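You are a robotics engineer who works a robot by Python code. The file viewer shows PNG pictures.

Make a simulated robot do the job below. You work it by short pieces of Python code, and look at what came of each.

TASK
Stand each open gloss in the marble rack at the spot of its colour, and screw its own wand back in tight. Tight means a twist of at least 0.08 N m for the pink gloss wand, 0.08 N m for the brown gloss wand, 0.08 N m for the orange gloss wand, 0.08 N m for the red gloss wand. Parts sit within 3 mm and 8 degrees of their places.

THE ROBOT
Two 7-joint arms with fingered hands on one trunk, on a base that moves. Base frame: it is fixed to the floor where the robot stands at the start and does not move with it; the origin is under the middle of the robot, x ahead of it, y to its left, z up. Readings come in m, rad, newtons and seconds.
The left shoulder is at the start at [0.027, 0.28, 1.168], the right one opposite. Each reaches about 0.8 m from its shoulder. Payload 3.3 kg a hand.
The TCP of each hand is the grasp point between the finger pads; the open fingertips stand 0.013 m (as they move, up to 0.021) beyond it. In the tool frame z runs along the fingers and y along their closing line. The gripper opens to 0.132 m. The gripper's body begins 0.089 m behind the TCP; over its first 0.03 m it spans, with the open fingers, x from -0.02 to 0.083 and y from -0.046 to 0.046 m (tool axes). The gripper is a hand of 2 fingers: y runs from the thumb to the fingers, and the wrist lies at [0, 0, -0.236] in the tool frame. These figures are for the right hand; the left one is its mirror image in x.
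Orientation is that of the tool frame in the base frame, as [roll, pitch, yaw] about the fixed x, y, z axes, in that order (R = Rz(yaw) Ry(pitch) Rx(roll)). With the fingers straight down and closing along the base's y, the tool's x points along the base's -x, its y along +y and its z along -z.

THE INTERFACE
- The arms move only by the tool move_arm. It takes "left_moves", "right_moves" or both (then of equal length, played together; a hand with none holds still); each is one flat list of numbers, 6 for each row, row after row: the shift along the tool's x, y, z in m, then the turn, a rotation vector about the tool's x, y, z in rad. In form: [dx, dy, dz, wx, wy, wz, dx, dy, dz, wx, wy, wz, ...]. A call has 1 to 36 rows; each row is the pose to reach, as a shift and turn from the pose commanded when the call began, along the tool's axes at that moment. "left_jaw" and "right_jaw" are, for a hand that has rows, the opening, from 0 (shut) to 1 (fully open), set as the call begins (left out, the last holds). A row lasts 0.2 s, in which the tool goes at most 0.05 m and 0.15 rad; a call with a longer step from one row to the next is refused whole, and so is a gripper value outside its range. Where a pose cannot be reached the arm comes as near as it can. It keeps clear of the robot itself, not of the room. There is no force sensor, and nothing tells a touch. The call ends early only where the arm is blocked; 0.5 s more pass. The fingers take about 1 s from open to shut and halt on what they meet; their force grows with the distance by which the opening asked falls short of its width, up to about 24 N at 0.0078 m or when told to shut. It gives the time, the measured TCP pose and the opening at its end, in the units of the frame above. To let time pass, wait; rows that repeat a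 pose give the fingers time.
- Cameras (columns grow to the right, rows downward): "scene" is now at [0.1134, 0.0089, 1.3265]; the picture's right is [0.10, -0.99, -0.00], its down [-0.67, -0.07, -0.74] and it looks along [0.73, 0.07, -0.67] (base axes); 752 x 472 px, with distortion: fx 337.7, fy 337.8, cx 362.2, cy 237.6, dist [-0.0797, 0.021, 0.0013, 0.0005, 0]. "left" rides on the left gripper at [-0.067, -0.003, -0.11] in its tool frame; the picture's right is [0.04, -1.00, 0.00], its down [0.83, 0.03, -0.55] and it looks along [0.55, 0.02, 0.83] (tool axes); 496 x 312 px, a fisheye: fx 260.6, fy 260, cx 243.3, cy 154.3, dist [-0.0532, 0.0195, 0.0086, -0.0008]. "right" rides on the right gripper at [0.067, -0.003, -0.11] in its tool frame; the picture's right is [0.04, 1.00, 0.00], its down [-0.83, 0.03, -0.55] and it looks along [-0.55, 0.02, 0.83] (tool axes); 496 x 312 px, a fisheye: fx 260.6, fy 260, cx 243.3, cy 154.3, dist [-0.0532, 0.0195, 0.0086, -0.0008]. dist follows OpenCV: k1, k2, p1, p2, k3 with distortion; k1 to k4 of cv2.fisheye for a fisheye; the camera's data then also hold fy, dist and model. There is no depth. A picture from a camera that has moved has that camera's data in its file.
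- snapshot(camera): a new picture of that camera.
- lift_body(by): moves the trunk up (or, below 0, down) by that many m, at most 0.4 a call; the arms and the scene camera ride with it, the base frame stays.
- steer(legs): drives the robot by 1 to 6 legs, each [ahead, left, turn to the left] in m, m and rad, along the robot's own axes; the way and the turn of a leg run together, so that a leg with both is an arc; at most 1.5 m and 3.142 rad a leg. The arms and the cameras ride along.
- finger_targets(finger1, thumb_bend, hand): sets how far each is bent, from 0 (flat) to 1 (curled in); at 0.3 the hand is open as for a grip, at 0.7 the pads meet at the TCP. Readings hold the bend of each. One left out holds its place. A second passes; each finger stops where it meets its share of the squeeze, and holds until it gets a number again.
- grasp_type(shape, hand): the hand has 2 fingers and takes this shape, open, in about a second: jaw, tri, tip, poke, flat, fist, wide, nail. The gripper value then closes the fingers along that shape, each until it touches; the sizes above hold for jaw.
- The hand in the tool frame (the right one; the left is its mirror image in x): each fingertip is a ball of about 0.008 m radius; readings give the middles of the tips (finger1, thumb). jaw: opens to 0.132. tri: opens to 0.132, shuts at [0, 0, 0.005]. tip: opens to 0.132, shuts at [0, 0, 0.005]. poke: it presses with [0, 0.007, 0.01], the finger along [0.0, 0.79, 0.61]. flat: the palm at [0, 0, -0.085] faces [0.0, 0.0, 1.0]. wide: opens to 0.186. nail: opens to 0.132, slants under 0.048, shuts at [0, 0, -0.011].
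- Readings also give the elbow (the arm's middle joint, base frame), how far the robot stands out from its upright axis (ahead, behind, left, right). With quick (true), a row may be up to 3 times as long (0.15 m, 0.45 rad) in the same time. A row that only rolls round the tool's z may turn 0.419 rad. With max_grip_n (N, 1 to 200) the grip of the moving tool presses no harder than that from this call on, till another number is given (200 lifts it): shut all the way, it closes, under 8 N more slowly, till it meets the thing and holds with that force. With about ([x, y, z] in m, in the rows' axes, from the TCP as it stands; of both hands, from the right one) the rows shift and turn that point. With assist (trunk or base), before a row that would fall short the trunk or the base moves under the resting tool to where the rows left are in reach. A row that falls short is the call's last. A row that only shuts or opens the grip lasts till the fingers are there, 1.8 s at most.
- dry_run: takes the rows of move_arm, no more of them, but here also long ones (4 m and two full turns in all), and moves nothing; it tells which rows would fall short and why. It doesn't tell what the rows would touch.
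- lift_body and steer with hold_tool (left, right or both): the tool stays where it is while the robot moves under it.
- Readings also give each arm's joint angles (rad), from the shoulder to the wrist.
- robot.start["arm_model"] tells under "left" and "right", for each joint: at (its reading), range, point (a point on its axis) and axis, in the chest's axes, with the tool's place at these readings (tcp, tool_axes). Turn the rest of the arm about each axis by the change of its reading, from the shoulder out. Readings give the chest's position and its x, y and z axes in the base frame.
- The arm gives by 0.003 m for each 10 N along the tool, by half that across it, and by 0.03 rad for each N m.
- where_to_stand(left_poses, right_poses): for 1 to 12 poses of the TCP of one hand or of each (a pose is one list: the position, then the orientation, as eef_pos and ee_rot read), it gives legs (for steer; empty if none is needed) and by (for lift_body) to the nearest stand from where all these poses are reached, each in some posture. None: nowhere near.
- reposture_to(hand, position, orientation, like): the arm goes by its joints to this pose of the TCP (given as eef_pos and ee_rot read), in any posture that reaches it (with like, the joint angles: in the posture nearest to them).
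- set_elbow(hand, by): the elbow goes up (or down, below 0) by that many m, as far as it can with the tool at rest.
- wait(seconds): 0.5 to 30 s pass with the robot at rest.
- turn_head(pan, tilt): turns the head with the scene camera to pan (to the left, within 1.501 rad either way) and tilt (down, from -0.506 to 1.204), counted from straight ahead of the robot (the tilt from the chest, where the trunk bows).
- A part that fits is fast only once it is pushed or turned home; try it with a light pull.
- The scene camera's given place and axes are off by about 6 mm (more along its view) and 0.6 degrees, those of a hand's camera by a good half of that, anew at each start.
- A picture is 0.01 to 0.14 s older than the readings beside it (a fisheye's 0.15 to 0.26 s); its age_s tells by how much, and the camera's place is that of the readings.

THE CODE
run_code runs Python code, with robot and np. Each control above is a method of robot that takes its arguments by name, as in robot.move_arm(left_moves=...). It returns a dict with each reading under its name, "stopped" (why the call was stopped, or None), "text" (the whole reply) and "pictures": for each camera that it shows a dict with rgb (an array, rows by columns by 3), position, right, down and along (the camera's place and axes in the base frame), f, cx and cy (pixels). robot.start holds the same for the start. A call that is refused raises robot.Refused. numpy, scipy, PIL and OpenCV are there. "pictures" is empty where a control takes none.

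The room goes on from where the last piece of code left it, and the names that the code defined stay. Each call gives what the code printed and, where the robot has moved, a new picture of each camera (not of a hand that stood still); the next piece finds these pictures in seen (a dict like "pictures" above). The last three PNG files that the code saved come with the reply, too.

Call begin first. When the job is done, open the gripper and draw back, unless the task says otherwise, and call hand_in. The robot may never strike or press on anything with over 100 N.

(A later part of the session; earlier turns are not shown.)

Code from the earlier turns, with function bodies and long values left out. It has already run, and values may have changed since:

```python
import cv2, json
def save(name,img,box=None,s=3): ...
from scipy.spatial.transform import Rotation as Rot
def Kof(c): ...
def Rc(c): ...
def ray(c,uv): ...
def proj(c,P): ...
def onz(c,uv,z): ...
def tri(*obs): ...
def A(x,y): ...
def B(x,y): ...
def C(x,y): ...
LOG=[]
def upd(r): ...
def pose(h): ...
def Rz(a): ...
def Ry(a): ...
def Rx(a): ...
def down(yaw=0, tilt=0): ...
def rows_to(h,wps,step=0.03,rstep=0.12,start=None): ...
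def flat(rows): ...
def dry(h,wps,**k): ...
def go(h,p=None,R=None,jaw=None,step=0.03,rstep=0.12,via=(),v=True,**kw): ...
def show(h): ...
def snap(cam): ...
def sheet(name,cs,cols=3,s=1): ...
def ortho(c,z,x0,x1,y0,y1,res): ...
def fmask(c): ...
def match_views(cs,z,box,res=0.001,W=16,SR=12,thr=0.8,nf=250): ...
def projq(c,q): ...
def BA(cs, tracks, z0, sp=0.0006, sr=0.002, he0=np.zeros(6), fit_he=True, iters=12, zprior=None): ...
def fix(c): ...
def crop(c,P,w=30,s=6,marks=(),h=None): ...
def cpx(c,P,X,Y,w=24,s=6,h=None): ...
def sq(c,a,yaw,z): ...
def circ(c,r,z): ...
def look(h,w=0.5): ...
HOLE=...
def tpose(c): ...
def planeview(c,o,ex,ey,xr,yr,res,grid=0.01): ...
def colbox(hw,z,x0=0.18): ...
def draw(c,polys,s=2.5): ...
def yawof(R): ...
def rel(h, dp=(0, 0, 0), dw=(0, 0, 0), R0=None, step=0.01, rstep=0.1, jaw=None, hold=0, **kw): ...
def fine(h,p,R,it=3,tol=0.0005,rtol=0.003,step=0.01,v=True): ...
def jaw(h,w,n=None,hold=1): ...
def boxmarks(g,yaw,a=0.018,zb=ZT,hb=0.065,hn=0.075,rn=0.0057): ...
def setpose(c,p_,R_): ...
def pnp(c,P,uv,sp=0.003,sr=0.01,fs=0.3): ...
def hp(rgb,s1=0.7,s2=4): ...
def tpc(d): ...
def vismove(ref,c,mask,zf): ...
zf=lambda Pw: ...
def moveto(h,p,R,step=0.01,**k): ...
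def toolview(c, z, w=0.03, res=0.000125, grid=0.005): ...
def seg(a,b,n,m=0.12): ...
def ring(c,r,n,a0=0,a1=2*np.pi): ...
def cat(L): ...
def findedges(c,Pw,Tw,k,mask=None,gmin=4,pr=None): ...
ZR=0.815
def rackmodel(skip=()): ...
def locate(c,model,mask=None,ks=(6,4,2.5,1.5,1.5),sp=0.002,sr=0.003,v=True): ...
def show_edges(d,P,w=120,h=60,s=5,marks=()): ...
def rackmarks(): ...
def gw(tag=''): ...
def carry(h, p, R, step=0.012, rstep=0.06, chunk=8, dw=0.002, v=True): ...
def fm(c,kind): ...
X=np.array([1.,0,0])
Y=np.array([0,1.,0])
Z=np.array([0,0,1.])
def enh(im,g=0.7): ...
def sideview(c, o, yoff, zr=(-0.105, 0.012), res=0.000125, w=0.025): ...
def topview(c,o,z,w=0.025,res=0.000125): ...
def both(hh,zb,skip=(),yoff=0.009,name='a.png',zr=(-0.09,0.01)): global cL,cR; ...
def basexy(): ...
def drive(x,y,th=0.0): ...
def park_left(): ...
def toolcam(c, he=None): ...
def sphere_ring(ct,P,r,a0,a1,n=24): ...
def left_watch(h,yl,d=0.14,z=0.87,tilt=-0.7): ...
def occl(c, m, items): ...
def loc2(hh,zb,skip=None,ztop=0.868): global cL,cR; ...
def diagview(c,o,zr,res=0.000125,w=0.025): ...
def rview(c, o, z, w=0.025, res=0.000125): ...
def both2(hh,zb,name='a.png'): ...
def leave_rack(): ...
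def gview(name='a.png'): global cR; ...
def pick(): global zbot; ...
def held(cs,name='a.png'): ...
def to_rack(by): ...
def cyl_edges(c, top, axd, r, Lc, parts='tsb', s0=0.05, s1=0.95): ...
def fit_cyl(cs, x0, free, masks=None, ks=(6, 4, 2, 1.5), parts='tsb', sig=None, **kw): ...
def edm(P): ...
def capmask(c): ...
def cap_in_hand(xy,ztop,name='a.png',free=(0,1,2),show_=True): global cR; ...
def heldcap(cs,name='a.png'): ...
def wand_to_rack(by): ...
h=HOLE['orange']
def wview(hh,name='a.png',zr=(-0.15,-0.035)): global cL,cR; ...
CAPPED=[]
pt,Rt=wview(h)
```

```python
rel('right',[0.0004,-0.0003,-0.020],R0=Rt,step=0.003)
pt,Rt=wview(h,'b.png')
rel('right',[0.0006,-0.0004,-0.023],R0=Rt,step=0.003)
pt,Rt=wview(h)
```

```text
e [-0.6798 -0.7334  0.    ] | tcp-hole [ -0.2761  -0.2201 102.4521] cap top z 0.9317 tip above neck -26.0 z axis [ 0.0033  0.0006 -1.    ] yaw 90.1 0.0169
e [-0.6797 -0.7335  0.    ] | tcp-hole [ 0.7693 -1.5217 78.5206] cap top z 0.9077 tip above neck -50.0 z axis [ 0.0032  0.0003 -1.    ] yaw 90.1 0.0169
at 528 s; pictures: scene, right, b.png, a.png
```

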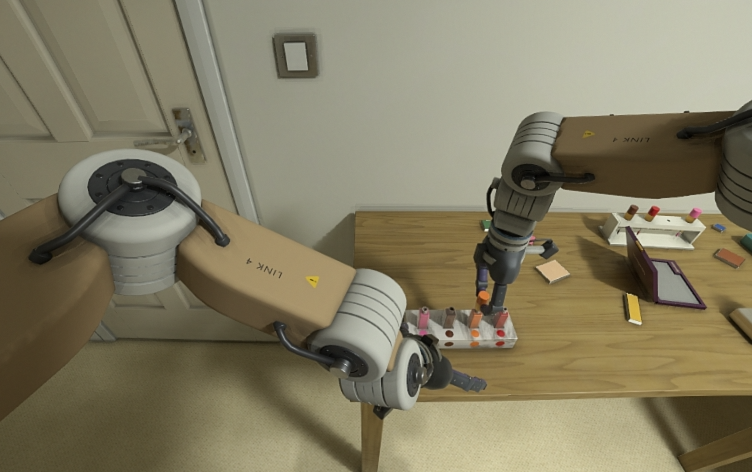

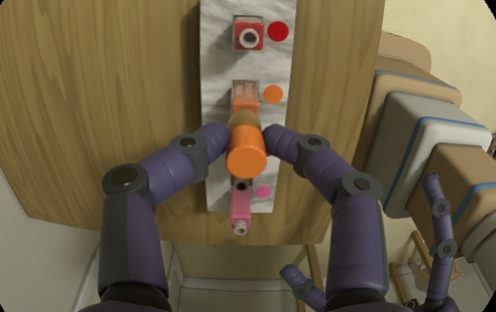

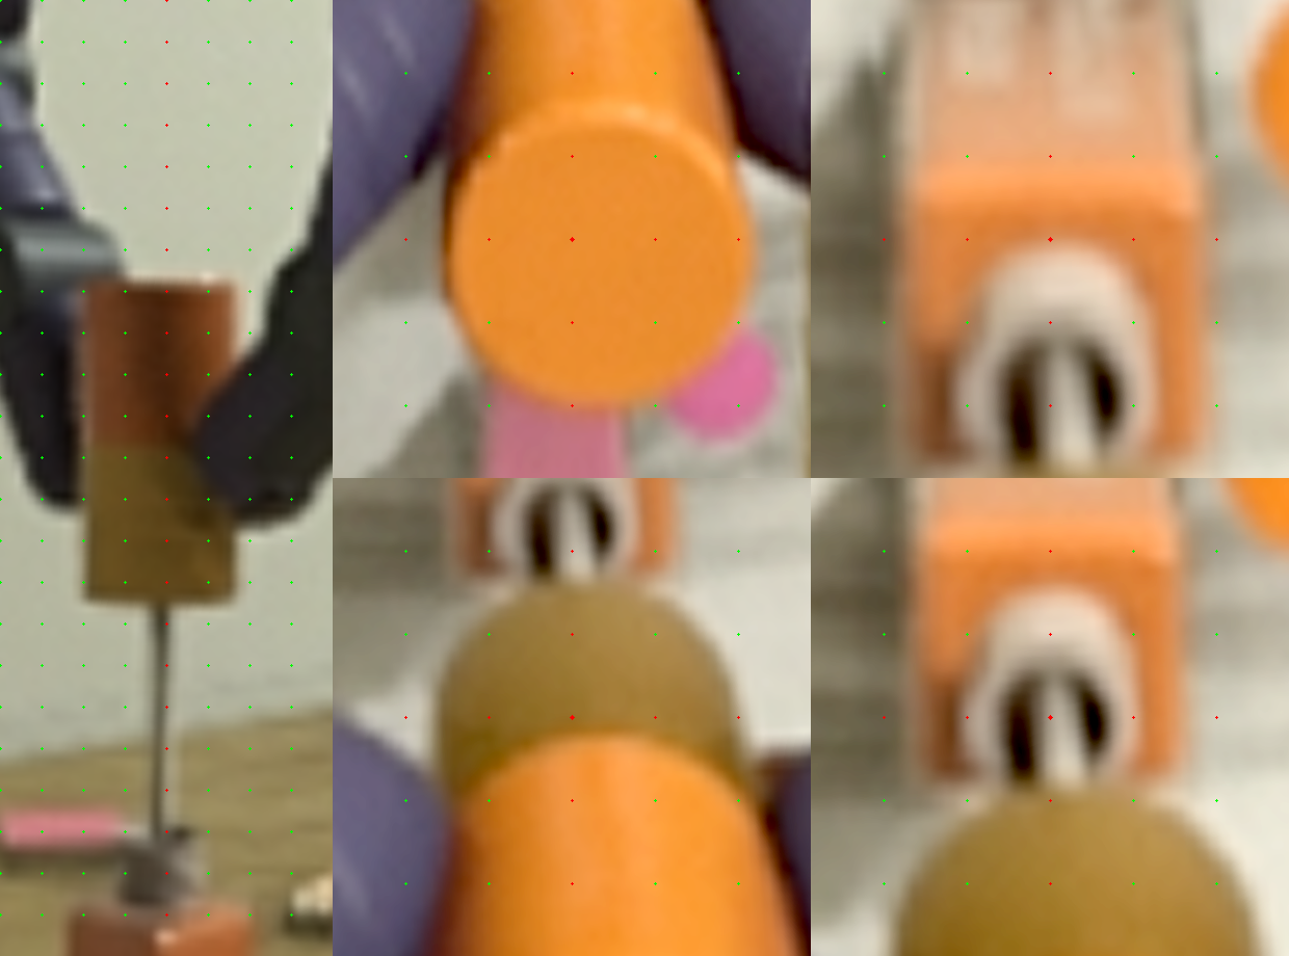

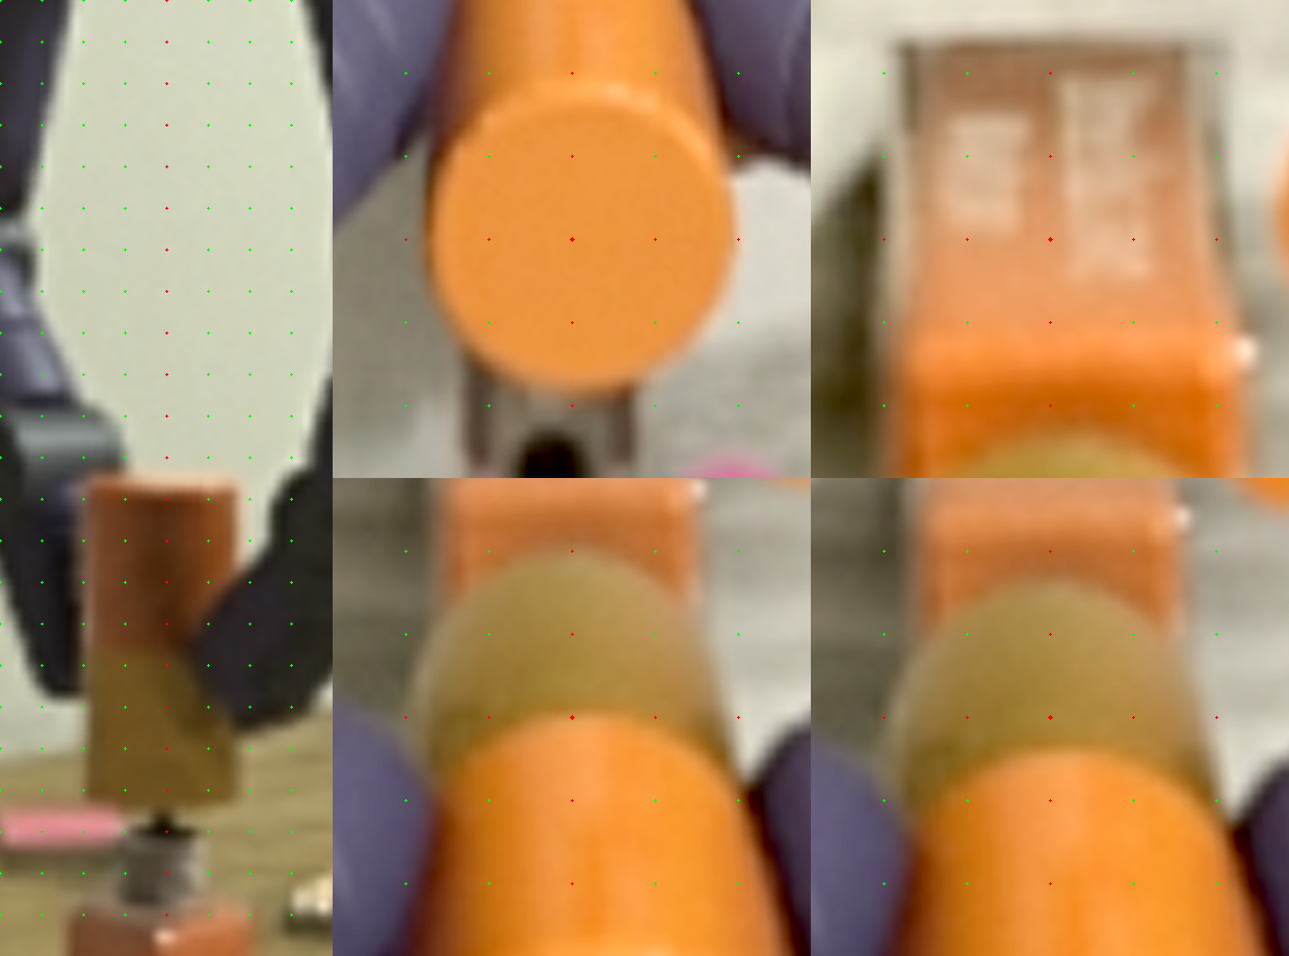

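```python
def sideimg(c,hh,res=0.0001,zr=(0.845,0.915),w=0.016):
    d=np.array([hh[0],hh[1],0])-c['position']; d[2]=0; d/=np.linalg.norm(d); e=np.cross(d,Z)
    return planeview(c,np.array([hh[0],hh[1],0.85])-d*0.009,e,-Z,(-w,w-1e-9),(0.85-zr[1],0.85-zr[0]-1e-9),res,0.005)
def lcam(hh):
    c=fix(snap('left')); items=[(HOLE[n],0.011,ZR,0.9) for n in HOLE]
    return locate(c,rackmodel(HOLE),occl(c,fm(c,0),items),v=False)
def label(im,t): im=im.copy(); cv2.putText(im,t,(4,18),0,0.55,(255,255,255),3); cv2.putText(im,t,(4,18),0,0.55,(0,0,0),1); return im
S_=[]
for i in range(4):
    rel('right',[0,0.0001,-0.002],R0=Rt,step=0.001); c=fix(look('right')); S_.append(label(sideimg(lcam(h),h),'z %.4f'%tpc(c)[0][2])); gw()
sheet('a.png',S_,4)
```

```text
529.0 0.0169 [[-0.0001, 0.0167, 0.0052], [-0.0003, -0.0156, 0.0041]] [0.66, 0.65]
 530.5 0.0169 [[-0.0001, 0.0167, 0.0052], [-0.0003, -0.0156, 0.0041]] [0.66, 0.65]
 531.9 0.0172 [[0.0001, 0.0155, 0.0033], [-0.0003, -0.0156, 0.0041]] [0.66, 0.65]
 533.5 0.0176 [[0.0001, 0.0155, 0.0033], [-0.0003, -0.0156, 0.0041]] [0.66, 0.65]
at 533 s; pictures: scene, right, a.png
```

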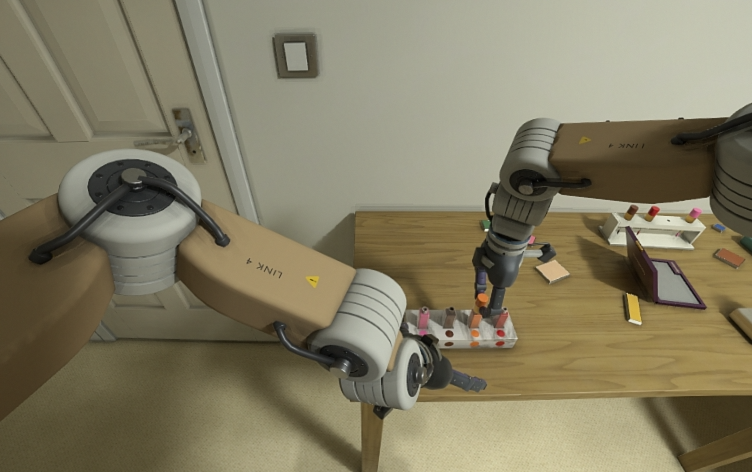

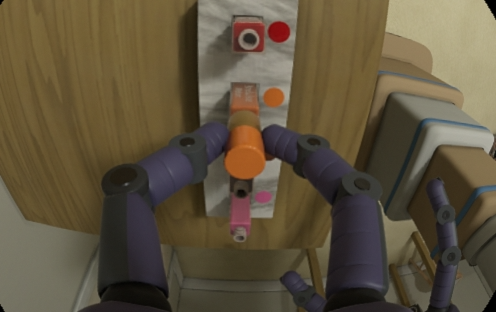

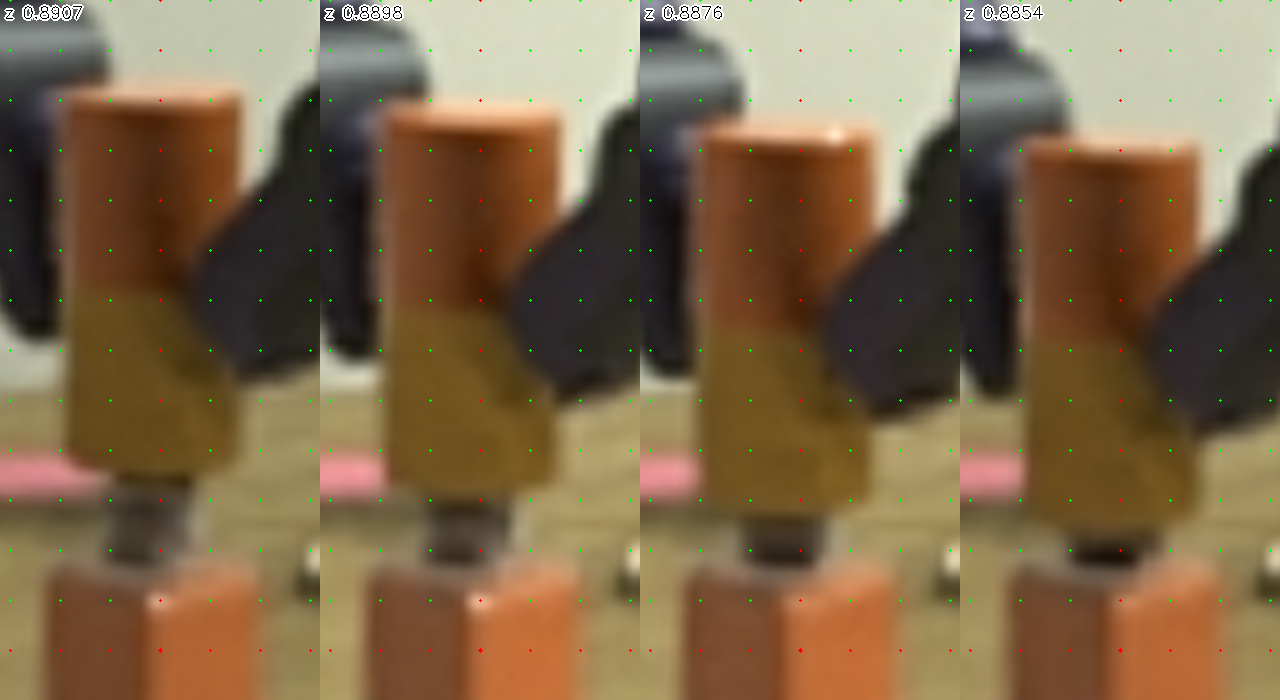

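```python
def shot(hh,t=''):
    c=fix(look('right')); pt,Rt=tpc(c); return label(sideimg(lcam(hh),hh),'%s z%.4f y%.0f'%(t,pt[2],np.degrees(yawof(Rt))))
S_=[]
rel('right',[0,0,-0.0015],step=0.001); S_.append(shot(h,'push')); gw()
def turn(a,dz=0,about=(0,0),rstep=0.15):
    # a>0: clockwise seen from above (tool +z roll)
    n=max(1,int(np.ceil(abs(a)/rstep))); o=np.array([about[0],about[1],0]); rows=[]
    for i in range(1,n+1):
        t=a*i/n; d=o-Rz(t)@o; rows.append([d[0],d[1],dz*i/n,0,0,t])
    r=upd(robot.move_arm(right_moves=flat(rows))); return r
turn(0.5,0.0002,(-0.001,0.0008)); S_.append(shot(h,'turn')); gw()
turn(0.6,0.0002,(-0.001,0.0008)); S_.append(shot(h,'turn')); gw(); show('right')
sheet('a.png',S_,3)
```

```text
534.5 0.0179 [[0.0001, 0.0155, 0.0033], [-0.0003, -0.0156, 0.0041]] [0.66, 0.65]
 536.1 0.0175 [[0.0001, 0.0155, 0.0033], [-0.0003, -0.0156, 0.0041]] [0.66, 0.65]
 537.8 0.0171 [[0.0012, 0.0156, 0.0054], [-0.0003, -0.0156, 0.0041]] [0.66, 0.65]
right p [0.5999 0.3769 0.8828] z [ 0.0002  0.0063 -1.    ] yaw 0.468 w 0.0171 q [1.712, 0.278, -1.977, 1.222, -1.25, 0.236, 0.501] t 537.8
at 538 s; pictures: scene, right, a.png
```

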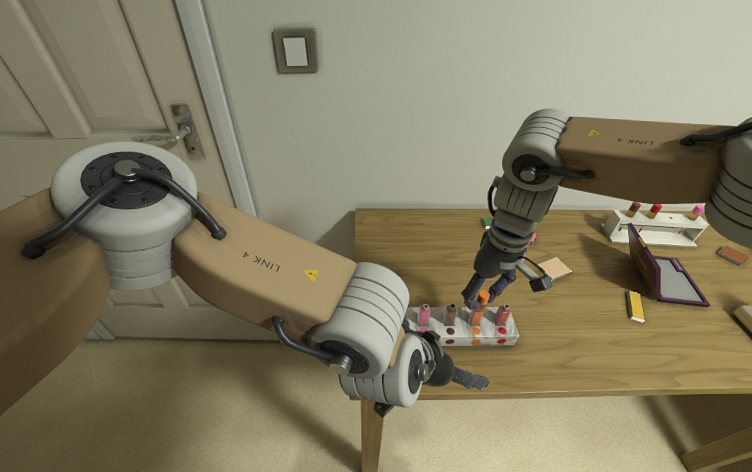

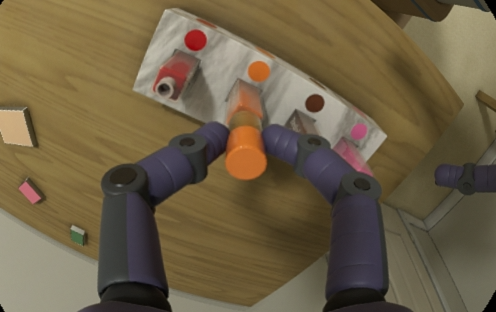

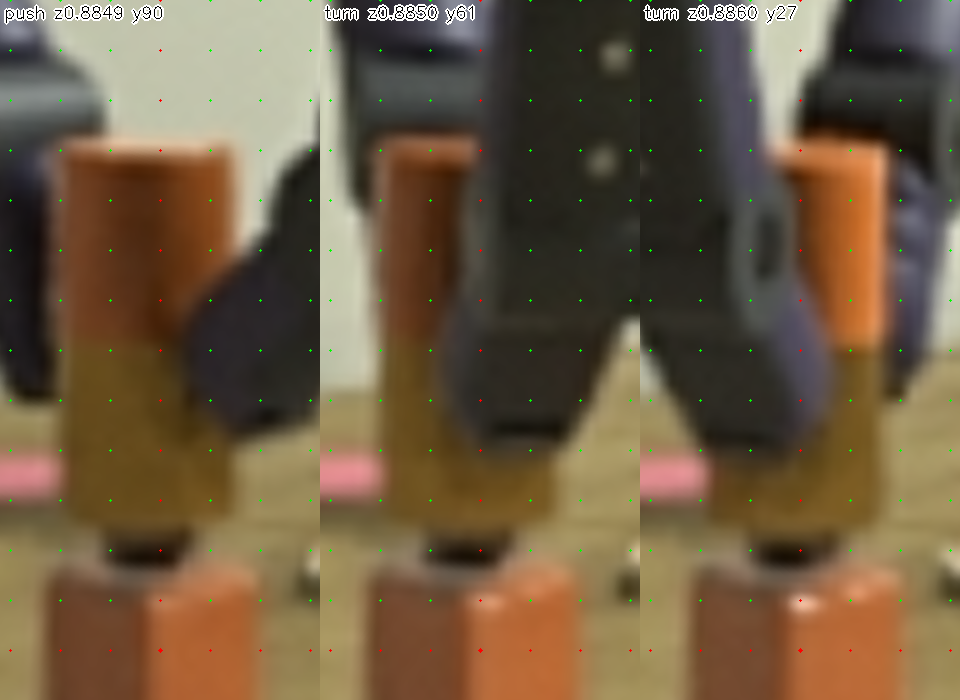

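```python
def gapprof(c,hh):
    d=np.array([hh[0],hh[1],0])-c['position']; d[2]=0; d/=np.linalg.norm(d); e=np.cross(d,Z)
    zs=np.arange(0.846,0.906,0.0001); out=0
    im=planeview(c,np.array([hh[0],hh[1],0.85])-d*0.009,e,-Z,(-0.004,0.003),(0.85-0.906,0.85-0.846),0.0001,0).astype(float)
    return 0.906-np.arange(len(im))*0.0001,im.mean(1)
def capheight(c,hh,zg):
    # colour/gold boundary near zg-0.019 and the top edge
    z,pr=gapprof(c,hh); ch=pr/pr.sum(1,keepdims=True); g=np.linalg.norm(ch[16:]-ch[:-16],axis=1); zz=z[8:-8]
    m=abs(zz-(zg-0.0192))<0.004; w=np.maximum(g[m]-0.5*g[m].max(),0); return (zz[m]*w).sum()/w.sum()
def center_on(hh,ztop,depth=0.014,it=2,name=None):
    for i in range(it+1):
        x,pt,Rt,db=cap_in_hand(hh,ztop,name or 'c.png',show_=bool(name))
        dz=x[2]-depth-pt[2]
        if (np.hypot(*db[:2])<0.0007 and abs(dz)<0.0012) or i==it: break
        rel('right',Rt@np.array([db[0],db[1],0])+[0,0,dz],Rot.from_matrix(down(yawof(Rt))@Rt.T).as_rotvec()*0.7,R0=Rt,step=0.002)
    return x,pt,Rt,db
jaw('right',0.029); 
turn(-(np.radians(153)-yawof(pose('right')[1])),-0.0015,rstep=0.3)
x,pt,Rt,db=center_on(h,0.899,name='b.png')
S_=[shot(h,'open')]; print('band',capheight(lcam(h),h,0.899))
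jaw('right',0,6); rel('right',[0,0,-0.001]); S_.append(shot(h,'closed'))
turn(np.radians(63),0.0004); S_.append(shot(h,'t')); gw();print('band',capheight(lcam(h),h,0.899))
turn(np.radians(63),0.0004); S_.append(shot(h,'t')); gw()
sheet('a.png',S_,4)
```

```text
width 0.0297 [[-0.0001, 0.0225, 0.0049], [0.0004, -0.0234, 0.0037]]
cap [0.6    0.3759 0.9006] med 0.29 top in tool mm [  1.8099  -0.6574 -15.9852] axis at balls [ 1.8671 -0.5478] yaw 152.9
cap [0.5998 0.3768 0.9009] med 0.27 top in tool mm [ -0.5338  -0.2248 -13.9362] axis at balls [-0.563  -0.2841] yaw 153.0
band 0.8802005152691054
width 0.018 [[0.0004, 0.015, 0.0042], [-0.0001, -0.0162, 0.0046]]
 548.1 0.018 [[0.0004, 0.015, 0.0042], [-0.0001, -0.0163, 0.0038]] [0.66, 0.65]
band 0.8800695342609256
 550.7 0.018 [[0.0004, 0.015, 0.0042], [-0.0001, -0.0163, 0.0038]] [0.66, 0.65]
at 551 s; pictures: scene, b.png, a.png
```

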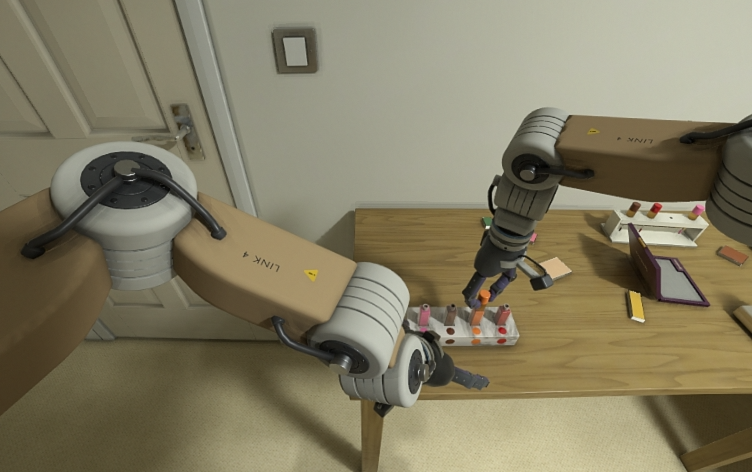

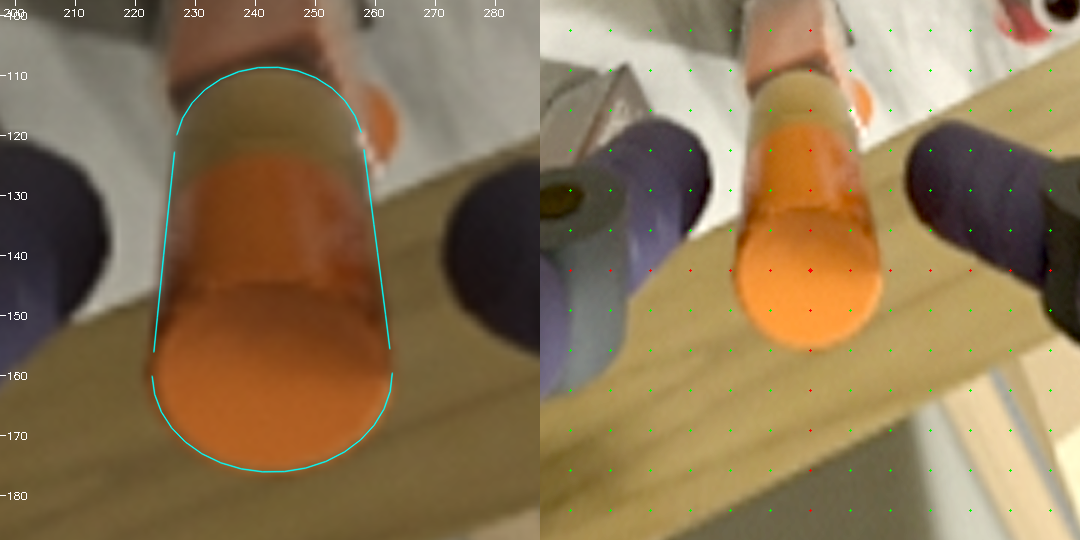

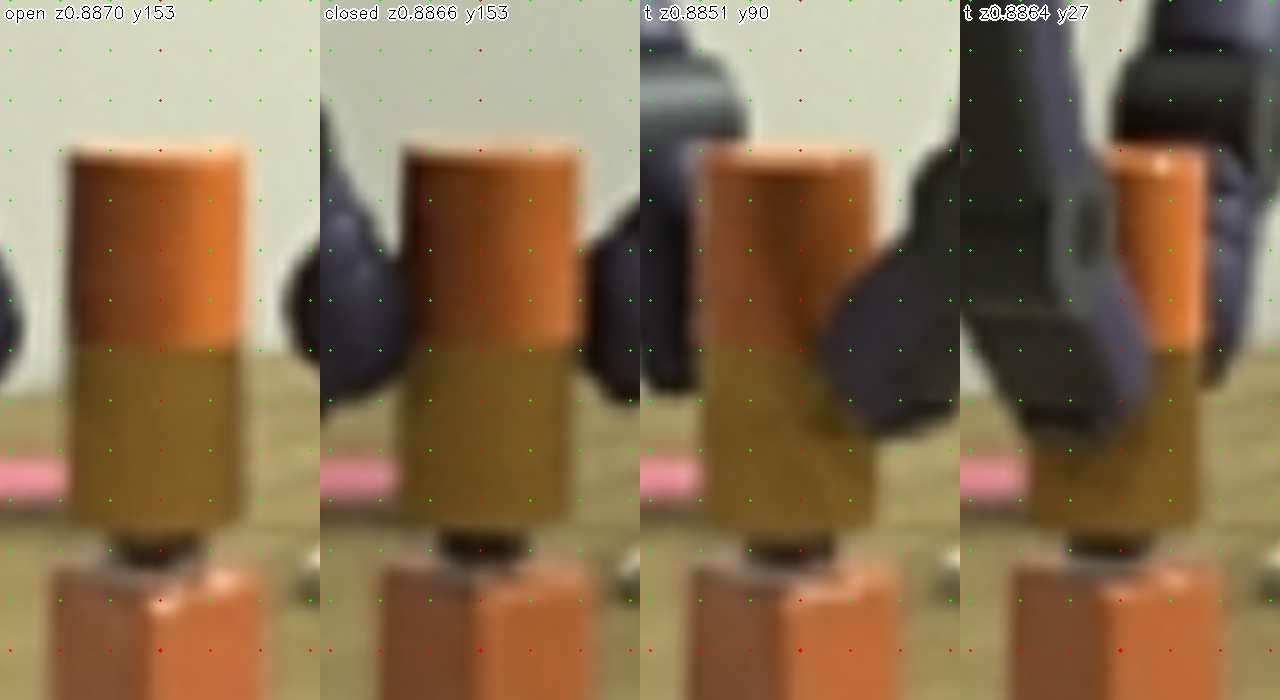

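```python
YA,YB=np.radians(153),np.radians(27)
def back(hh,ztop,dz=-0.0015,name=None):
    jaw('right',0.029); turn(-(YA-yawof(pose('right')[1])%(2*np.pi)),dz,rstep=0.3)
    x,pt,Rt,db=center_on(hh,ztop+0.0012,name=name); c=lcam(hh); zb_=capheight(c,hh,ztop)
    return zb_,label(sideimg(c,hh),'band %.4f'%zb_)
def stroke(N,push=0.001,dz=0.0008,rstep=0.15):
    jaw('right',0,N); rel('right',[0,0,-push]); r=turn(YA-YB,dz,rstep=rstep); gw('end yaw %.1f'%np.degrees(yawof(pose('right')[1])))
S_=[]; ztop=0.899
zb_,im=back(h,ztop); S_.append(im); print('BAND',zb_)
for i in range(3):
    stroke(6); zb_,im=back(h,zb_+0.0192); S_.append(im); print('BAND',zb_)
sheet('a.png',S_,4)
```

```text
width 0.0298 [[-0.0009, 0.0225, 0.0052], [0.0003, -0.0233, 0.0039]]
cap [0.5994 0.3772 0.8997] med 0.23 top in tool mm [ -1.0076  -0.1    -13.5698] axis at balls [-1.0112 -0.0764] yaw 152.8
cap [0.5998 0.3776 0.8992] med 0.25 top in tool mm [  0.3242  -0.235  -13.9892] axis at balls [ 0.3705 -0.2151] yaw 152.6
BAND 0.8789979860358647
width 0.0163 [[0.0005, 0.0152, 0.0043], [-0.0011, -0.0154, 0.0045]]
end yaw 26.9 560.6 0.0163 [[0.0005, 0.0152, 0.0043], [0.0004, -0.0157, 0.0042]] [0.66, 0.65]
width 0.03 [[-0.0004, 0.0232, 0.0058], [0.0004, -0.0225, 0.0037]]
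cap [0.5985 0.3777 0.8994] med 0.3 top in tool mm [  0.6913  -0.2608 -12.8668] axis at balls [ 0.7011 -0.3018] yaw 152.8
cap [0.5991 0.3763 0.8989] med 0.28 top in tool mm [ -0.1994  -0.2332 -14.6274] axis at balls [-0.1977 -0.286 ] yaw 152.8
BAND 0.8779581542154834
width 0.0162 [[-0.0003, 0.0147, 0.0056], [0.0005, -0.016, 0.0042]]
end yaw 26.8 570.5 0.0161 [[-0.0003, 0.0147, 0.0056], [0.0005, -0.016, 0.0042]] [0.66, 0.65]
width 0.0286 [[0.0, 0.0225, 0.0045], [-0.0003, -0.0231, 0.0041]]
cap [0.6005 0.3759 0.9008] med 0.3 top in tool mm [  0.6907   0.124  -14.4611] axis at balls [0.6699 0.0428] yaw 152.7
BAND 0.8770582854189549
width 0.0159 [[-0.0003, 0.0135, 0.0043], [0.0006, -0.0157, 0.0043]]
end yaw 26.8 578.9 0.0156 [[-0.0003, 0.0135, 0.0043], [0.0006, -0.0157, 0.0043]] [0.67, 0.65]
width 0.0309 [[0.0007, 0.0233, 0.0046], [-0.0002, -0.0231, 0.0037]]
cap [0.6002 0.3757 0.8986] med 0.36 top in tool mm [ -0.0309   0.7917 -13.4953] axis at balls [-0.0094  0.7807] yaw 152.9
cap [0.5995 0.3767 0.8987] med 0.31 top in tool mm [  1.2177  -0.1312 -14.3245] axis at balls [ 1.212  -0.1688] yaw 152.8
cap [0.5988 0.3771 0.8979] med 0.31 top in tool mm [  0.136    0.2865 -13.1163] axis at balls [0.1292 0.2517] yaw 152.8
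BAND 0.8764996923397662
at 585 s; pictures: scene, right, a.png
```

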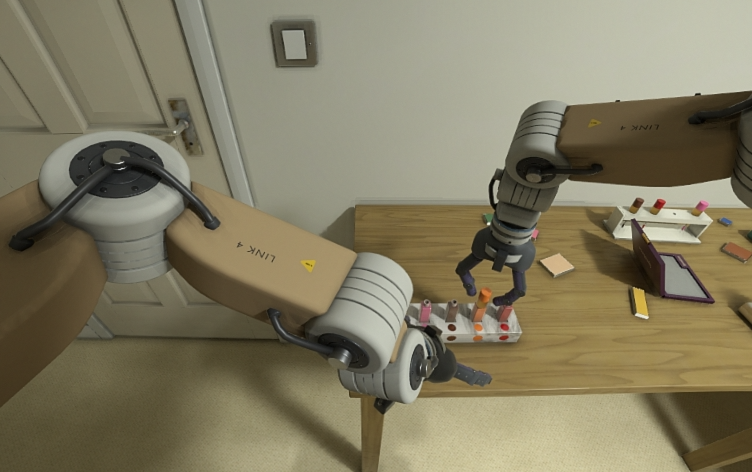

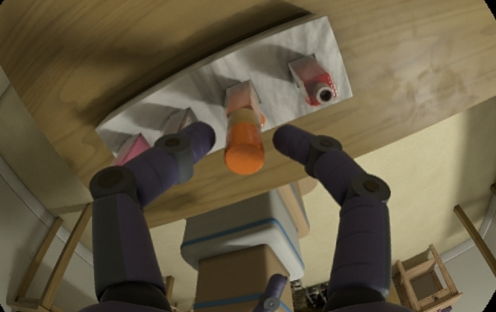

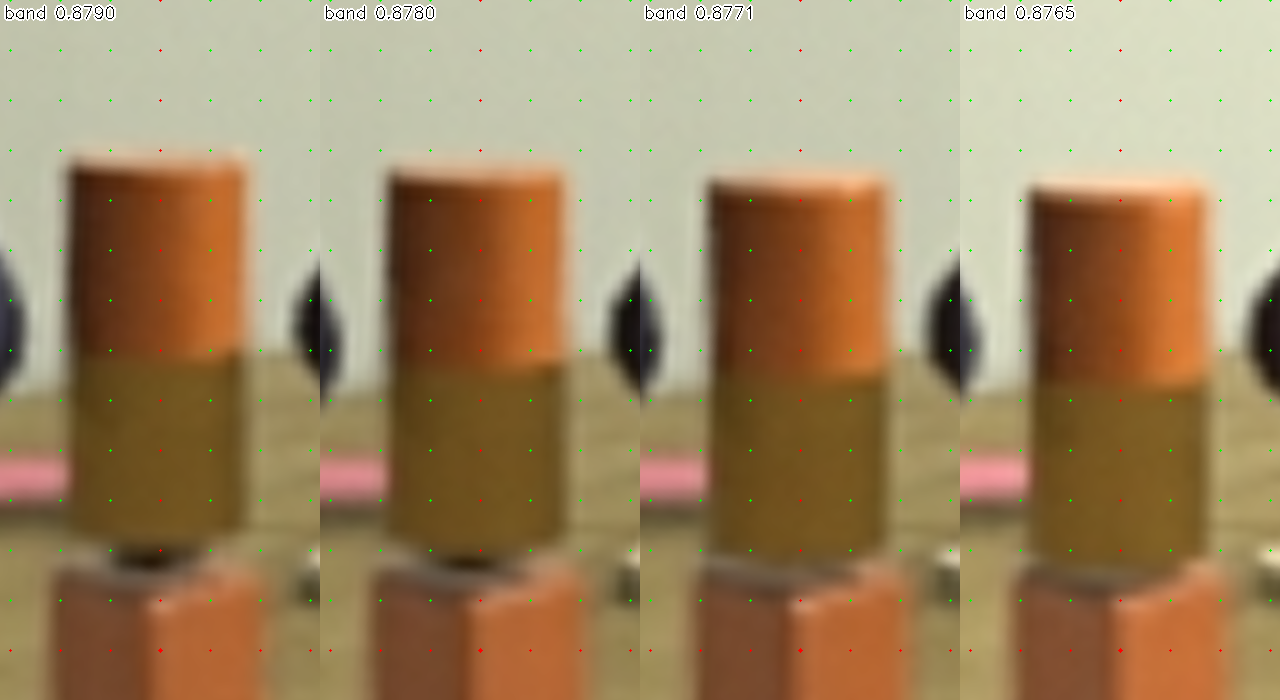

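```python
def tubeview(hh,t=''):
    c=fix(look('right')); items=[(HOLE[n],0.011,ZR,0.9) for n in HOLE]
    c=locate(c,rackmodel(HOLE),occl(c,fm(c,0),items),v=False)
    return c,label(enh(planeview(c,np.array([hh[0],hh[1],0.8565]),-Y,-X,(-0.02,0.02-1e-9),(-0.02,0.02-1e-9),0.000125,0.005)),t)
S_=[];T_=[]
for i in range(2):
    stroke(6); T_.append(tubeview(h,'end')[1]); zb_,im=back(h,zb_+0.0192); S_.append(im); print('BAND',zb_); T_.append(tubeview(h,'open')[1])
sheet('a.png',S_,2); sheet('b.png',T_,4)
```

```text
width 0.0148 [[0.0009, 0.0148, 0.0051], [-0.0002, -0.0152, 0.005]]
end yaw 26.6 589.8 0.0073 [[-0.0005, 0.0038, 0.0018], [0.0002, -0.0099, 0.0029]] [0.72, 0.68]
width 0.0276 [[0.0, 0.0235, 0.0065], [-0.0002, -0.0227, 0.0049]]
cap [0.6006 0.3769 0.8983] med 0.4 top in tool mm [ -1.4822   0.0408 -13.5078] axis at balls [-1.5001  0.0537] yaw 153.1
cap [0.6006 0.3757 0.8991] med 0.35 top in tool mm [  1.241   -0.9248 -14.9515] axis at balls [ 1.2254 -0.8956] yaw 153.1
cap [0.6    0.3773 0.8998] med 0.35 top in tool mm [ -0.3463  -0.0771 -14.1232] axis at balls [-0.3383 -0.0552] yaw 153.2
BAND 0.876388410235655
width 0.0142 [[-0.0005, 0.0152, 0.0049], [-0.0009, -0.0143, 0.0059]]
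end yaw 26.8 601.6 0.0047 [[0.0001, 0.0037, 0.0035], [-0.0004, -0.0074, 0.0034]] [0.72, 0.69]
width 0.0296 [[0.0004, 0.0244, 0.0058], [-0.0004, -0.0231, 0.0049]]
cap [0.602  0.377  0.9001] med 0.43 top in tool mm [  0.693   -0.7071 -14.7057] axis at balls [ 0.7136 -0.6994] yaw 153.0
cap [0.6031 0.3786 0.8989] med 0.31 top in tool mm [ -0.7668  -2.8009 -13.6116] axis at balls [-0.7604 -2.8041] yaw 152.7
cap [0.6045 0.3767 0.9031] med 0.43 top in tool mm [  1.9853   2.4016 -17.6829] axis at balls [1.9708 2.4248] yaw 152.9
BAND 0.8764167278992699
at 609 s; pictures: scene, right, a.png, b.png
```

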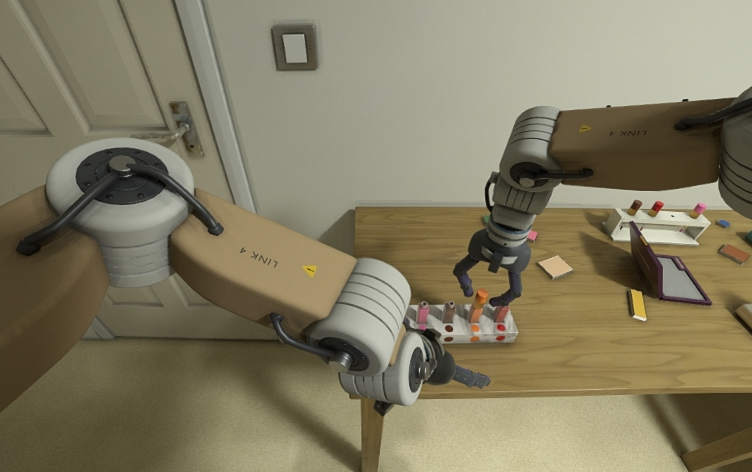

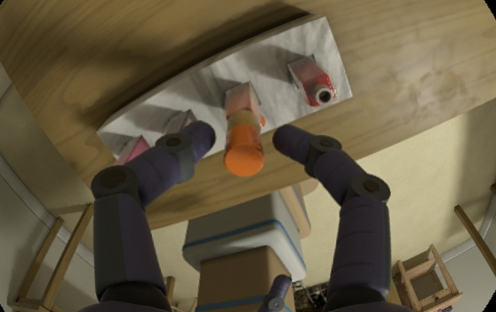

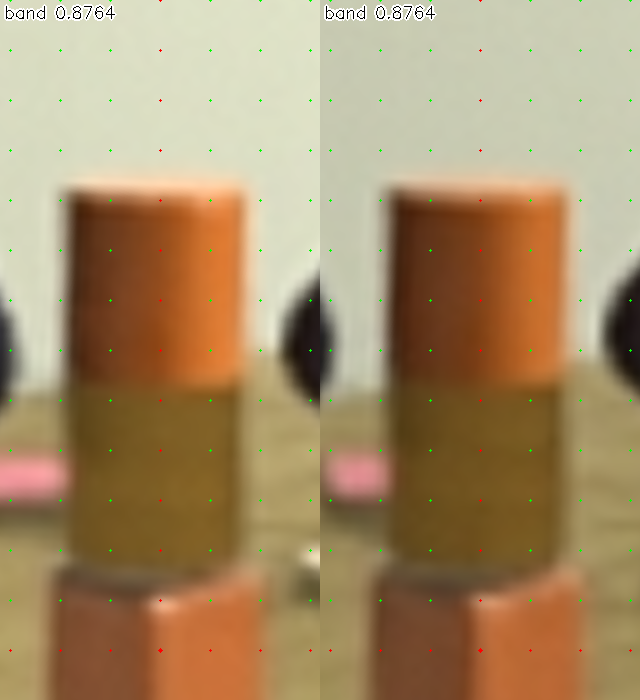

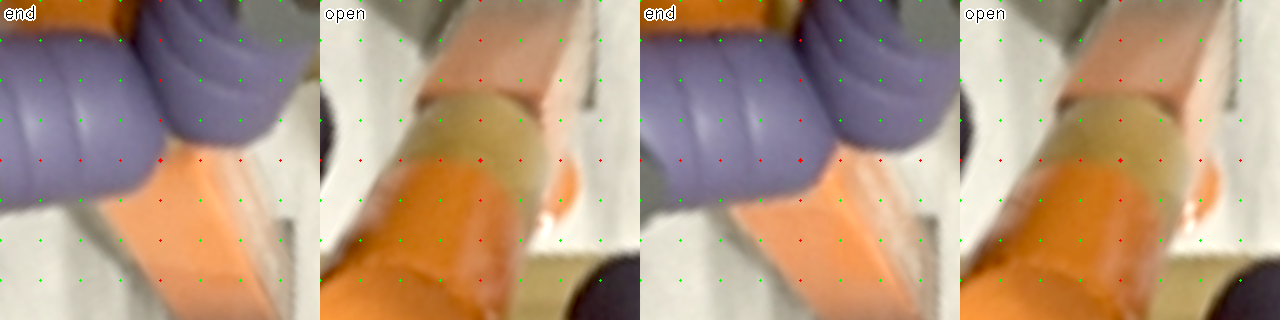

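```python
ends=[c for c in LOG[-40:] if c['cam']=='right' and abs(np.degrees(yawof(c['tcp'][1]))-27)<5]
print([c['id'] for c in ends])
sheet('a.png',[crop(fix(c),np.array([245,140]),110,3,h=90) for c in ends[-2:]],2)
for c in [c for c in LOG[-60:] if c['cam']=='left'][-8:]:
    c=fix(c); d=locate(c,rackmodel(HOLE),occl(c,fm(c,0),[(HOLE[n],0.012,ZR,0.9) for n in HOLE]),ks=(8,6,4,2.5,1.5,1.5),sp=0.01,sr=0.02)
for c in ends[-2:]: print(tpc(fix(c))[0])
c=fix(snap('left')); save('b.png',np.vstack([ortho(cc,ZR,0.55,0.65,0.27,0.52,0.0002)[0] for cc in (fix(snap('right')),)]),None,1)
```

```text
[201, 213, 227, 233]
locate: n 137 med 0.3 corr [ 1.1315  1.0057 -1.1016  0.7234 -2.2526 -4.7761]
locate: n 135 med 0.3 corr [ 2.5593  1.356  -1.0331  2.3714 -6.2638 -7.7936]
locate: n 137 med 0.31 corr [ 0.9241  1.0616 -1.8808 -2.0285 -1.7423 -3.5866]
locate: n 130 med 0.3 corr [ 2.7326  1.593  -1.2885  1.2223 -6.7309 -6.0081]
locate: n 135 med 0.3 corr [ 2.1746  1.1784 -0.8522  2.6064 -3.9667 -6.6706]
locate: n 137 med 0.36 corr [ 1.1812  0.977  -1.4908 -0.5008 -1.8349 -3.0419]
locate: n 134 med 0.32 corr [ 2.7453  1.8295 -2.5695 -3.0716 -7.5245 -5.0789]
locate: n 119 med 0.23 corr [  1.7993   0.2226  -0.7934   2.0004 -17.1743  -1.6666]
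[0.599  0.3755 0.8844]
[0.5993 0.3733 0.8818]
at 609 s; pictures: a.png, b.png
```

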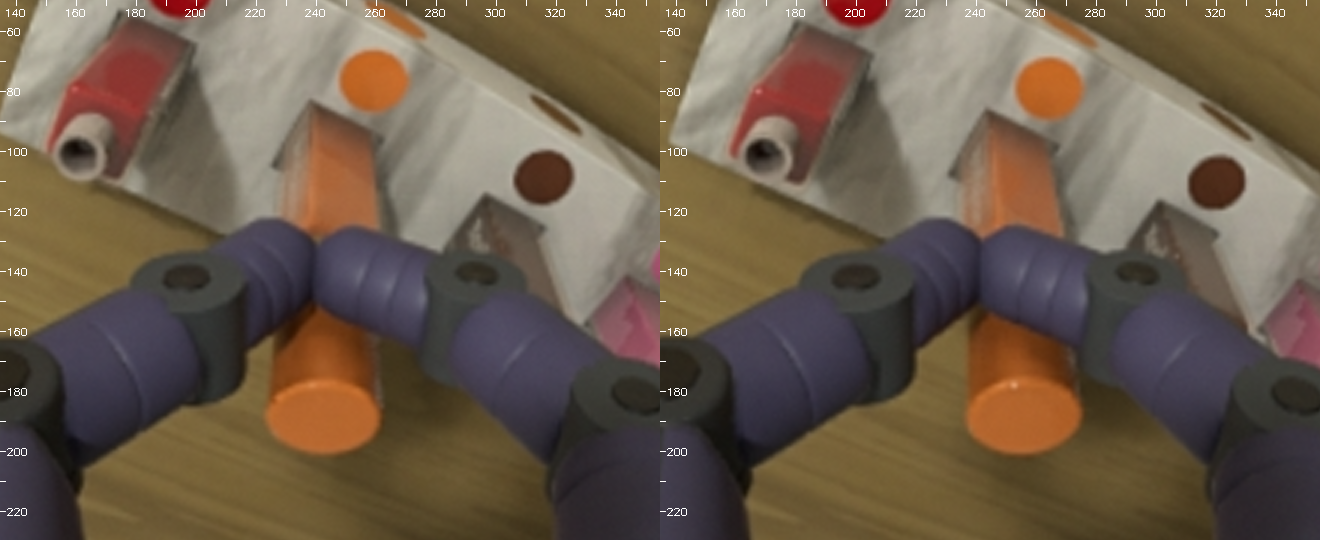

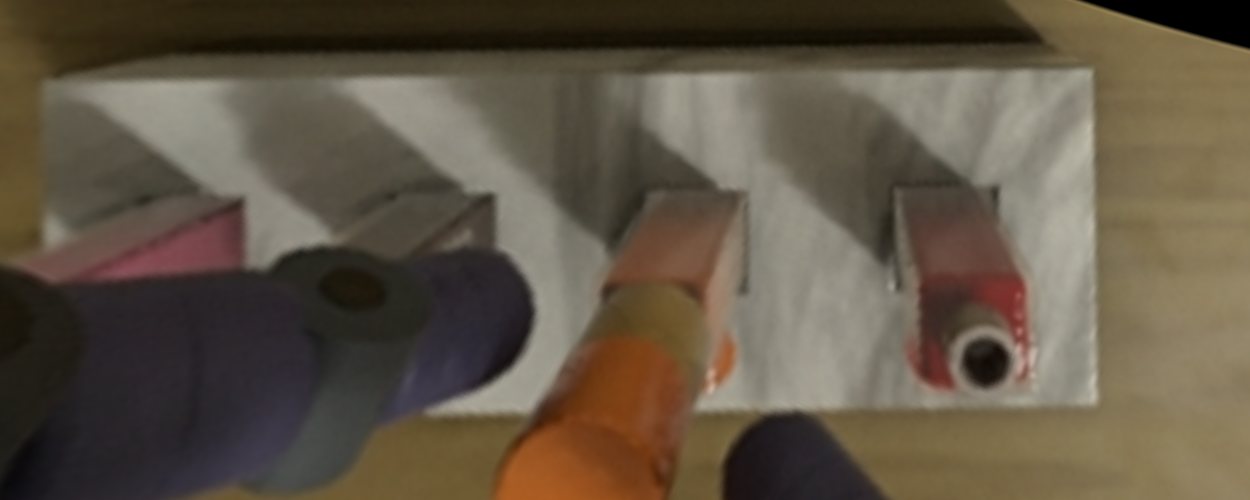

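```python
RT=np.array([0.0025,0.0043,0.012]); RC0=np.array([0.6,0.4,0.])
def toW(P): return Rz(RT[2])@(np.array(P,float)-RC0)+RC0+[RT[0],RT[1],0]
def inrack(c):
    Q=Rz(-RT[2]); return setpose(c,Q@(c['position']-RC0-[RT[0],RT[1],0])+RC0,Q@Rc(c))
def rloc(c,extra=(),**k):
    c=inrack(c); items=[(HOLE[n],0.011,ZR,0.9 if n in CAPPED else 0.868) for n in HOLE]+list(extra)
    return locate(c,rackmodel(HOLE),occl(c,fm(c,0),items),v=k.pop('v',False),**k)
def refit_rack(c):
    global RT
    d=rloc(c,sp=0.006,sr=0.01,ks=(7,5,4,2.5,1.5,1.5)); Q=Rc(c)@Rc(d).T
    Pc=np.array([0.6,0.4,ZR]); Pw=c['position']+Q@(Pc-d['position']); return np.array([Pw[0]-0.6,Pw[1]-0.4,Rot.from_matrix(Q).as_rotvec()[2]]),Pw[2]-ZR
CAPPED=['orange']
a=refit_rack(fix(snap('right'))); b_=refit_rack(fix(snap('left'))); print(a,b_)
for c in [c for c in LOG[170:200] if c['cam']=='right'][-3:]:
    RT0=RT; RT=np.zeros(3); print('before',refit_rack(fix(c))); RT=RT0
RT=a[0]
def lcam(hh): return rloc(fix(snap('left')))
c=lcam(h); d=rloc(fix(snap('right')),v=True)
save('a.png',np.hstack([sideimg(c,HOLE[n],zr=(0.81,0.905),res=0.000125,w=0.02) for n in HOLE]),None,1)
save('b.png',show_edges(d,np.array([230,90]),140,80,5,rackmarks()),None,1)
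```

```text
(array([0.0023, 0.0043, 0.0126]), np.float64(0.0007356327609596702)) (array([0.0014, 0.0032, 0.0141]), np.float64(0.0016836424497570501))
before (array([ 0.0008, -0.0001, -0.0022]), np.float64(1.4824638763455411e-05))
before (array([ 0.0008, -0.0001, -0.0016]), np.float64(8.79912803024574e-05))
before (array([-0.0016,  0.0009,  0.0002]), np.float64(0.0007335501684555545))
locate: n 53 med 0.11 corr [ 0.0146  0.0521 -0.7262  0.0372  0.2257  0.4617]
at 609 s; pictures: a.png, b.png
```

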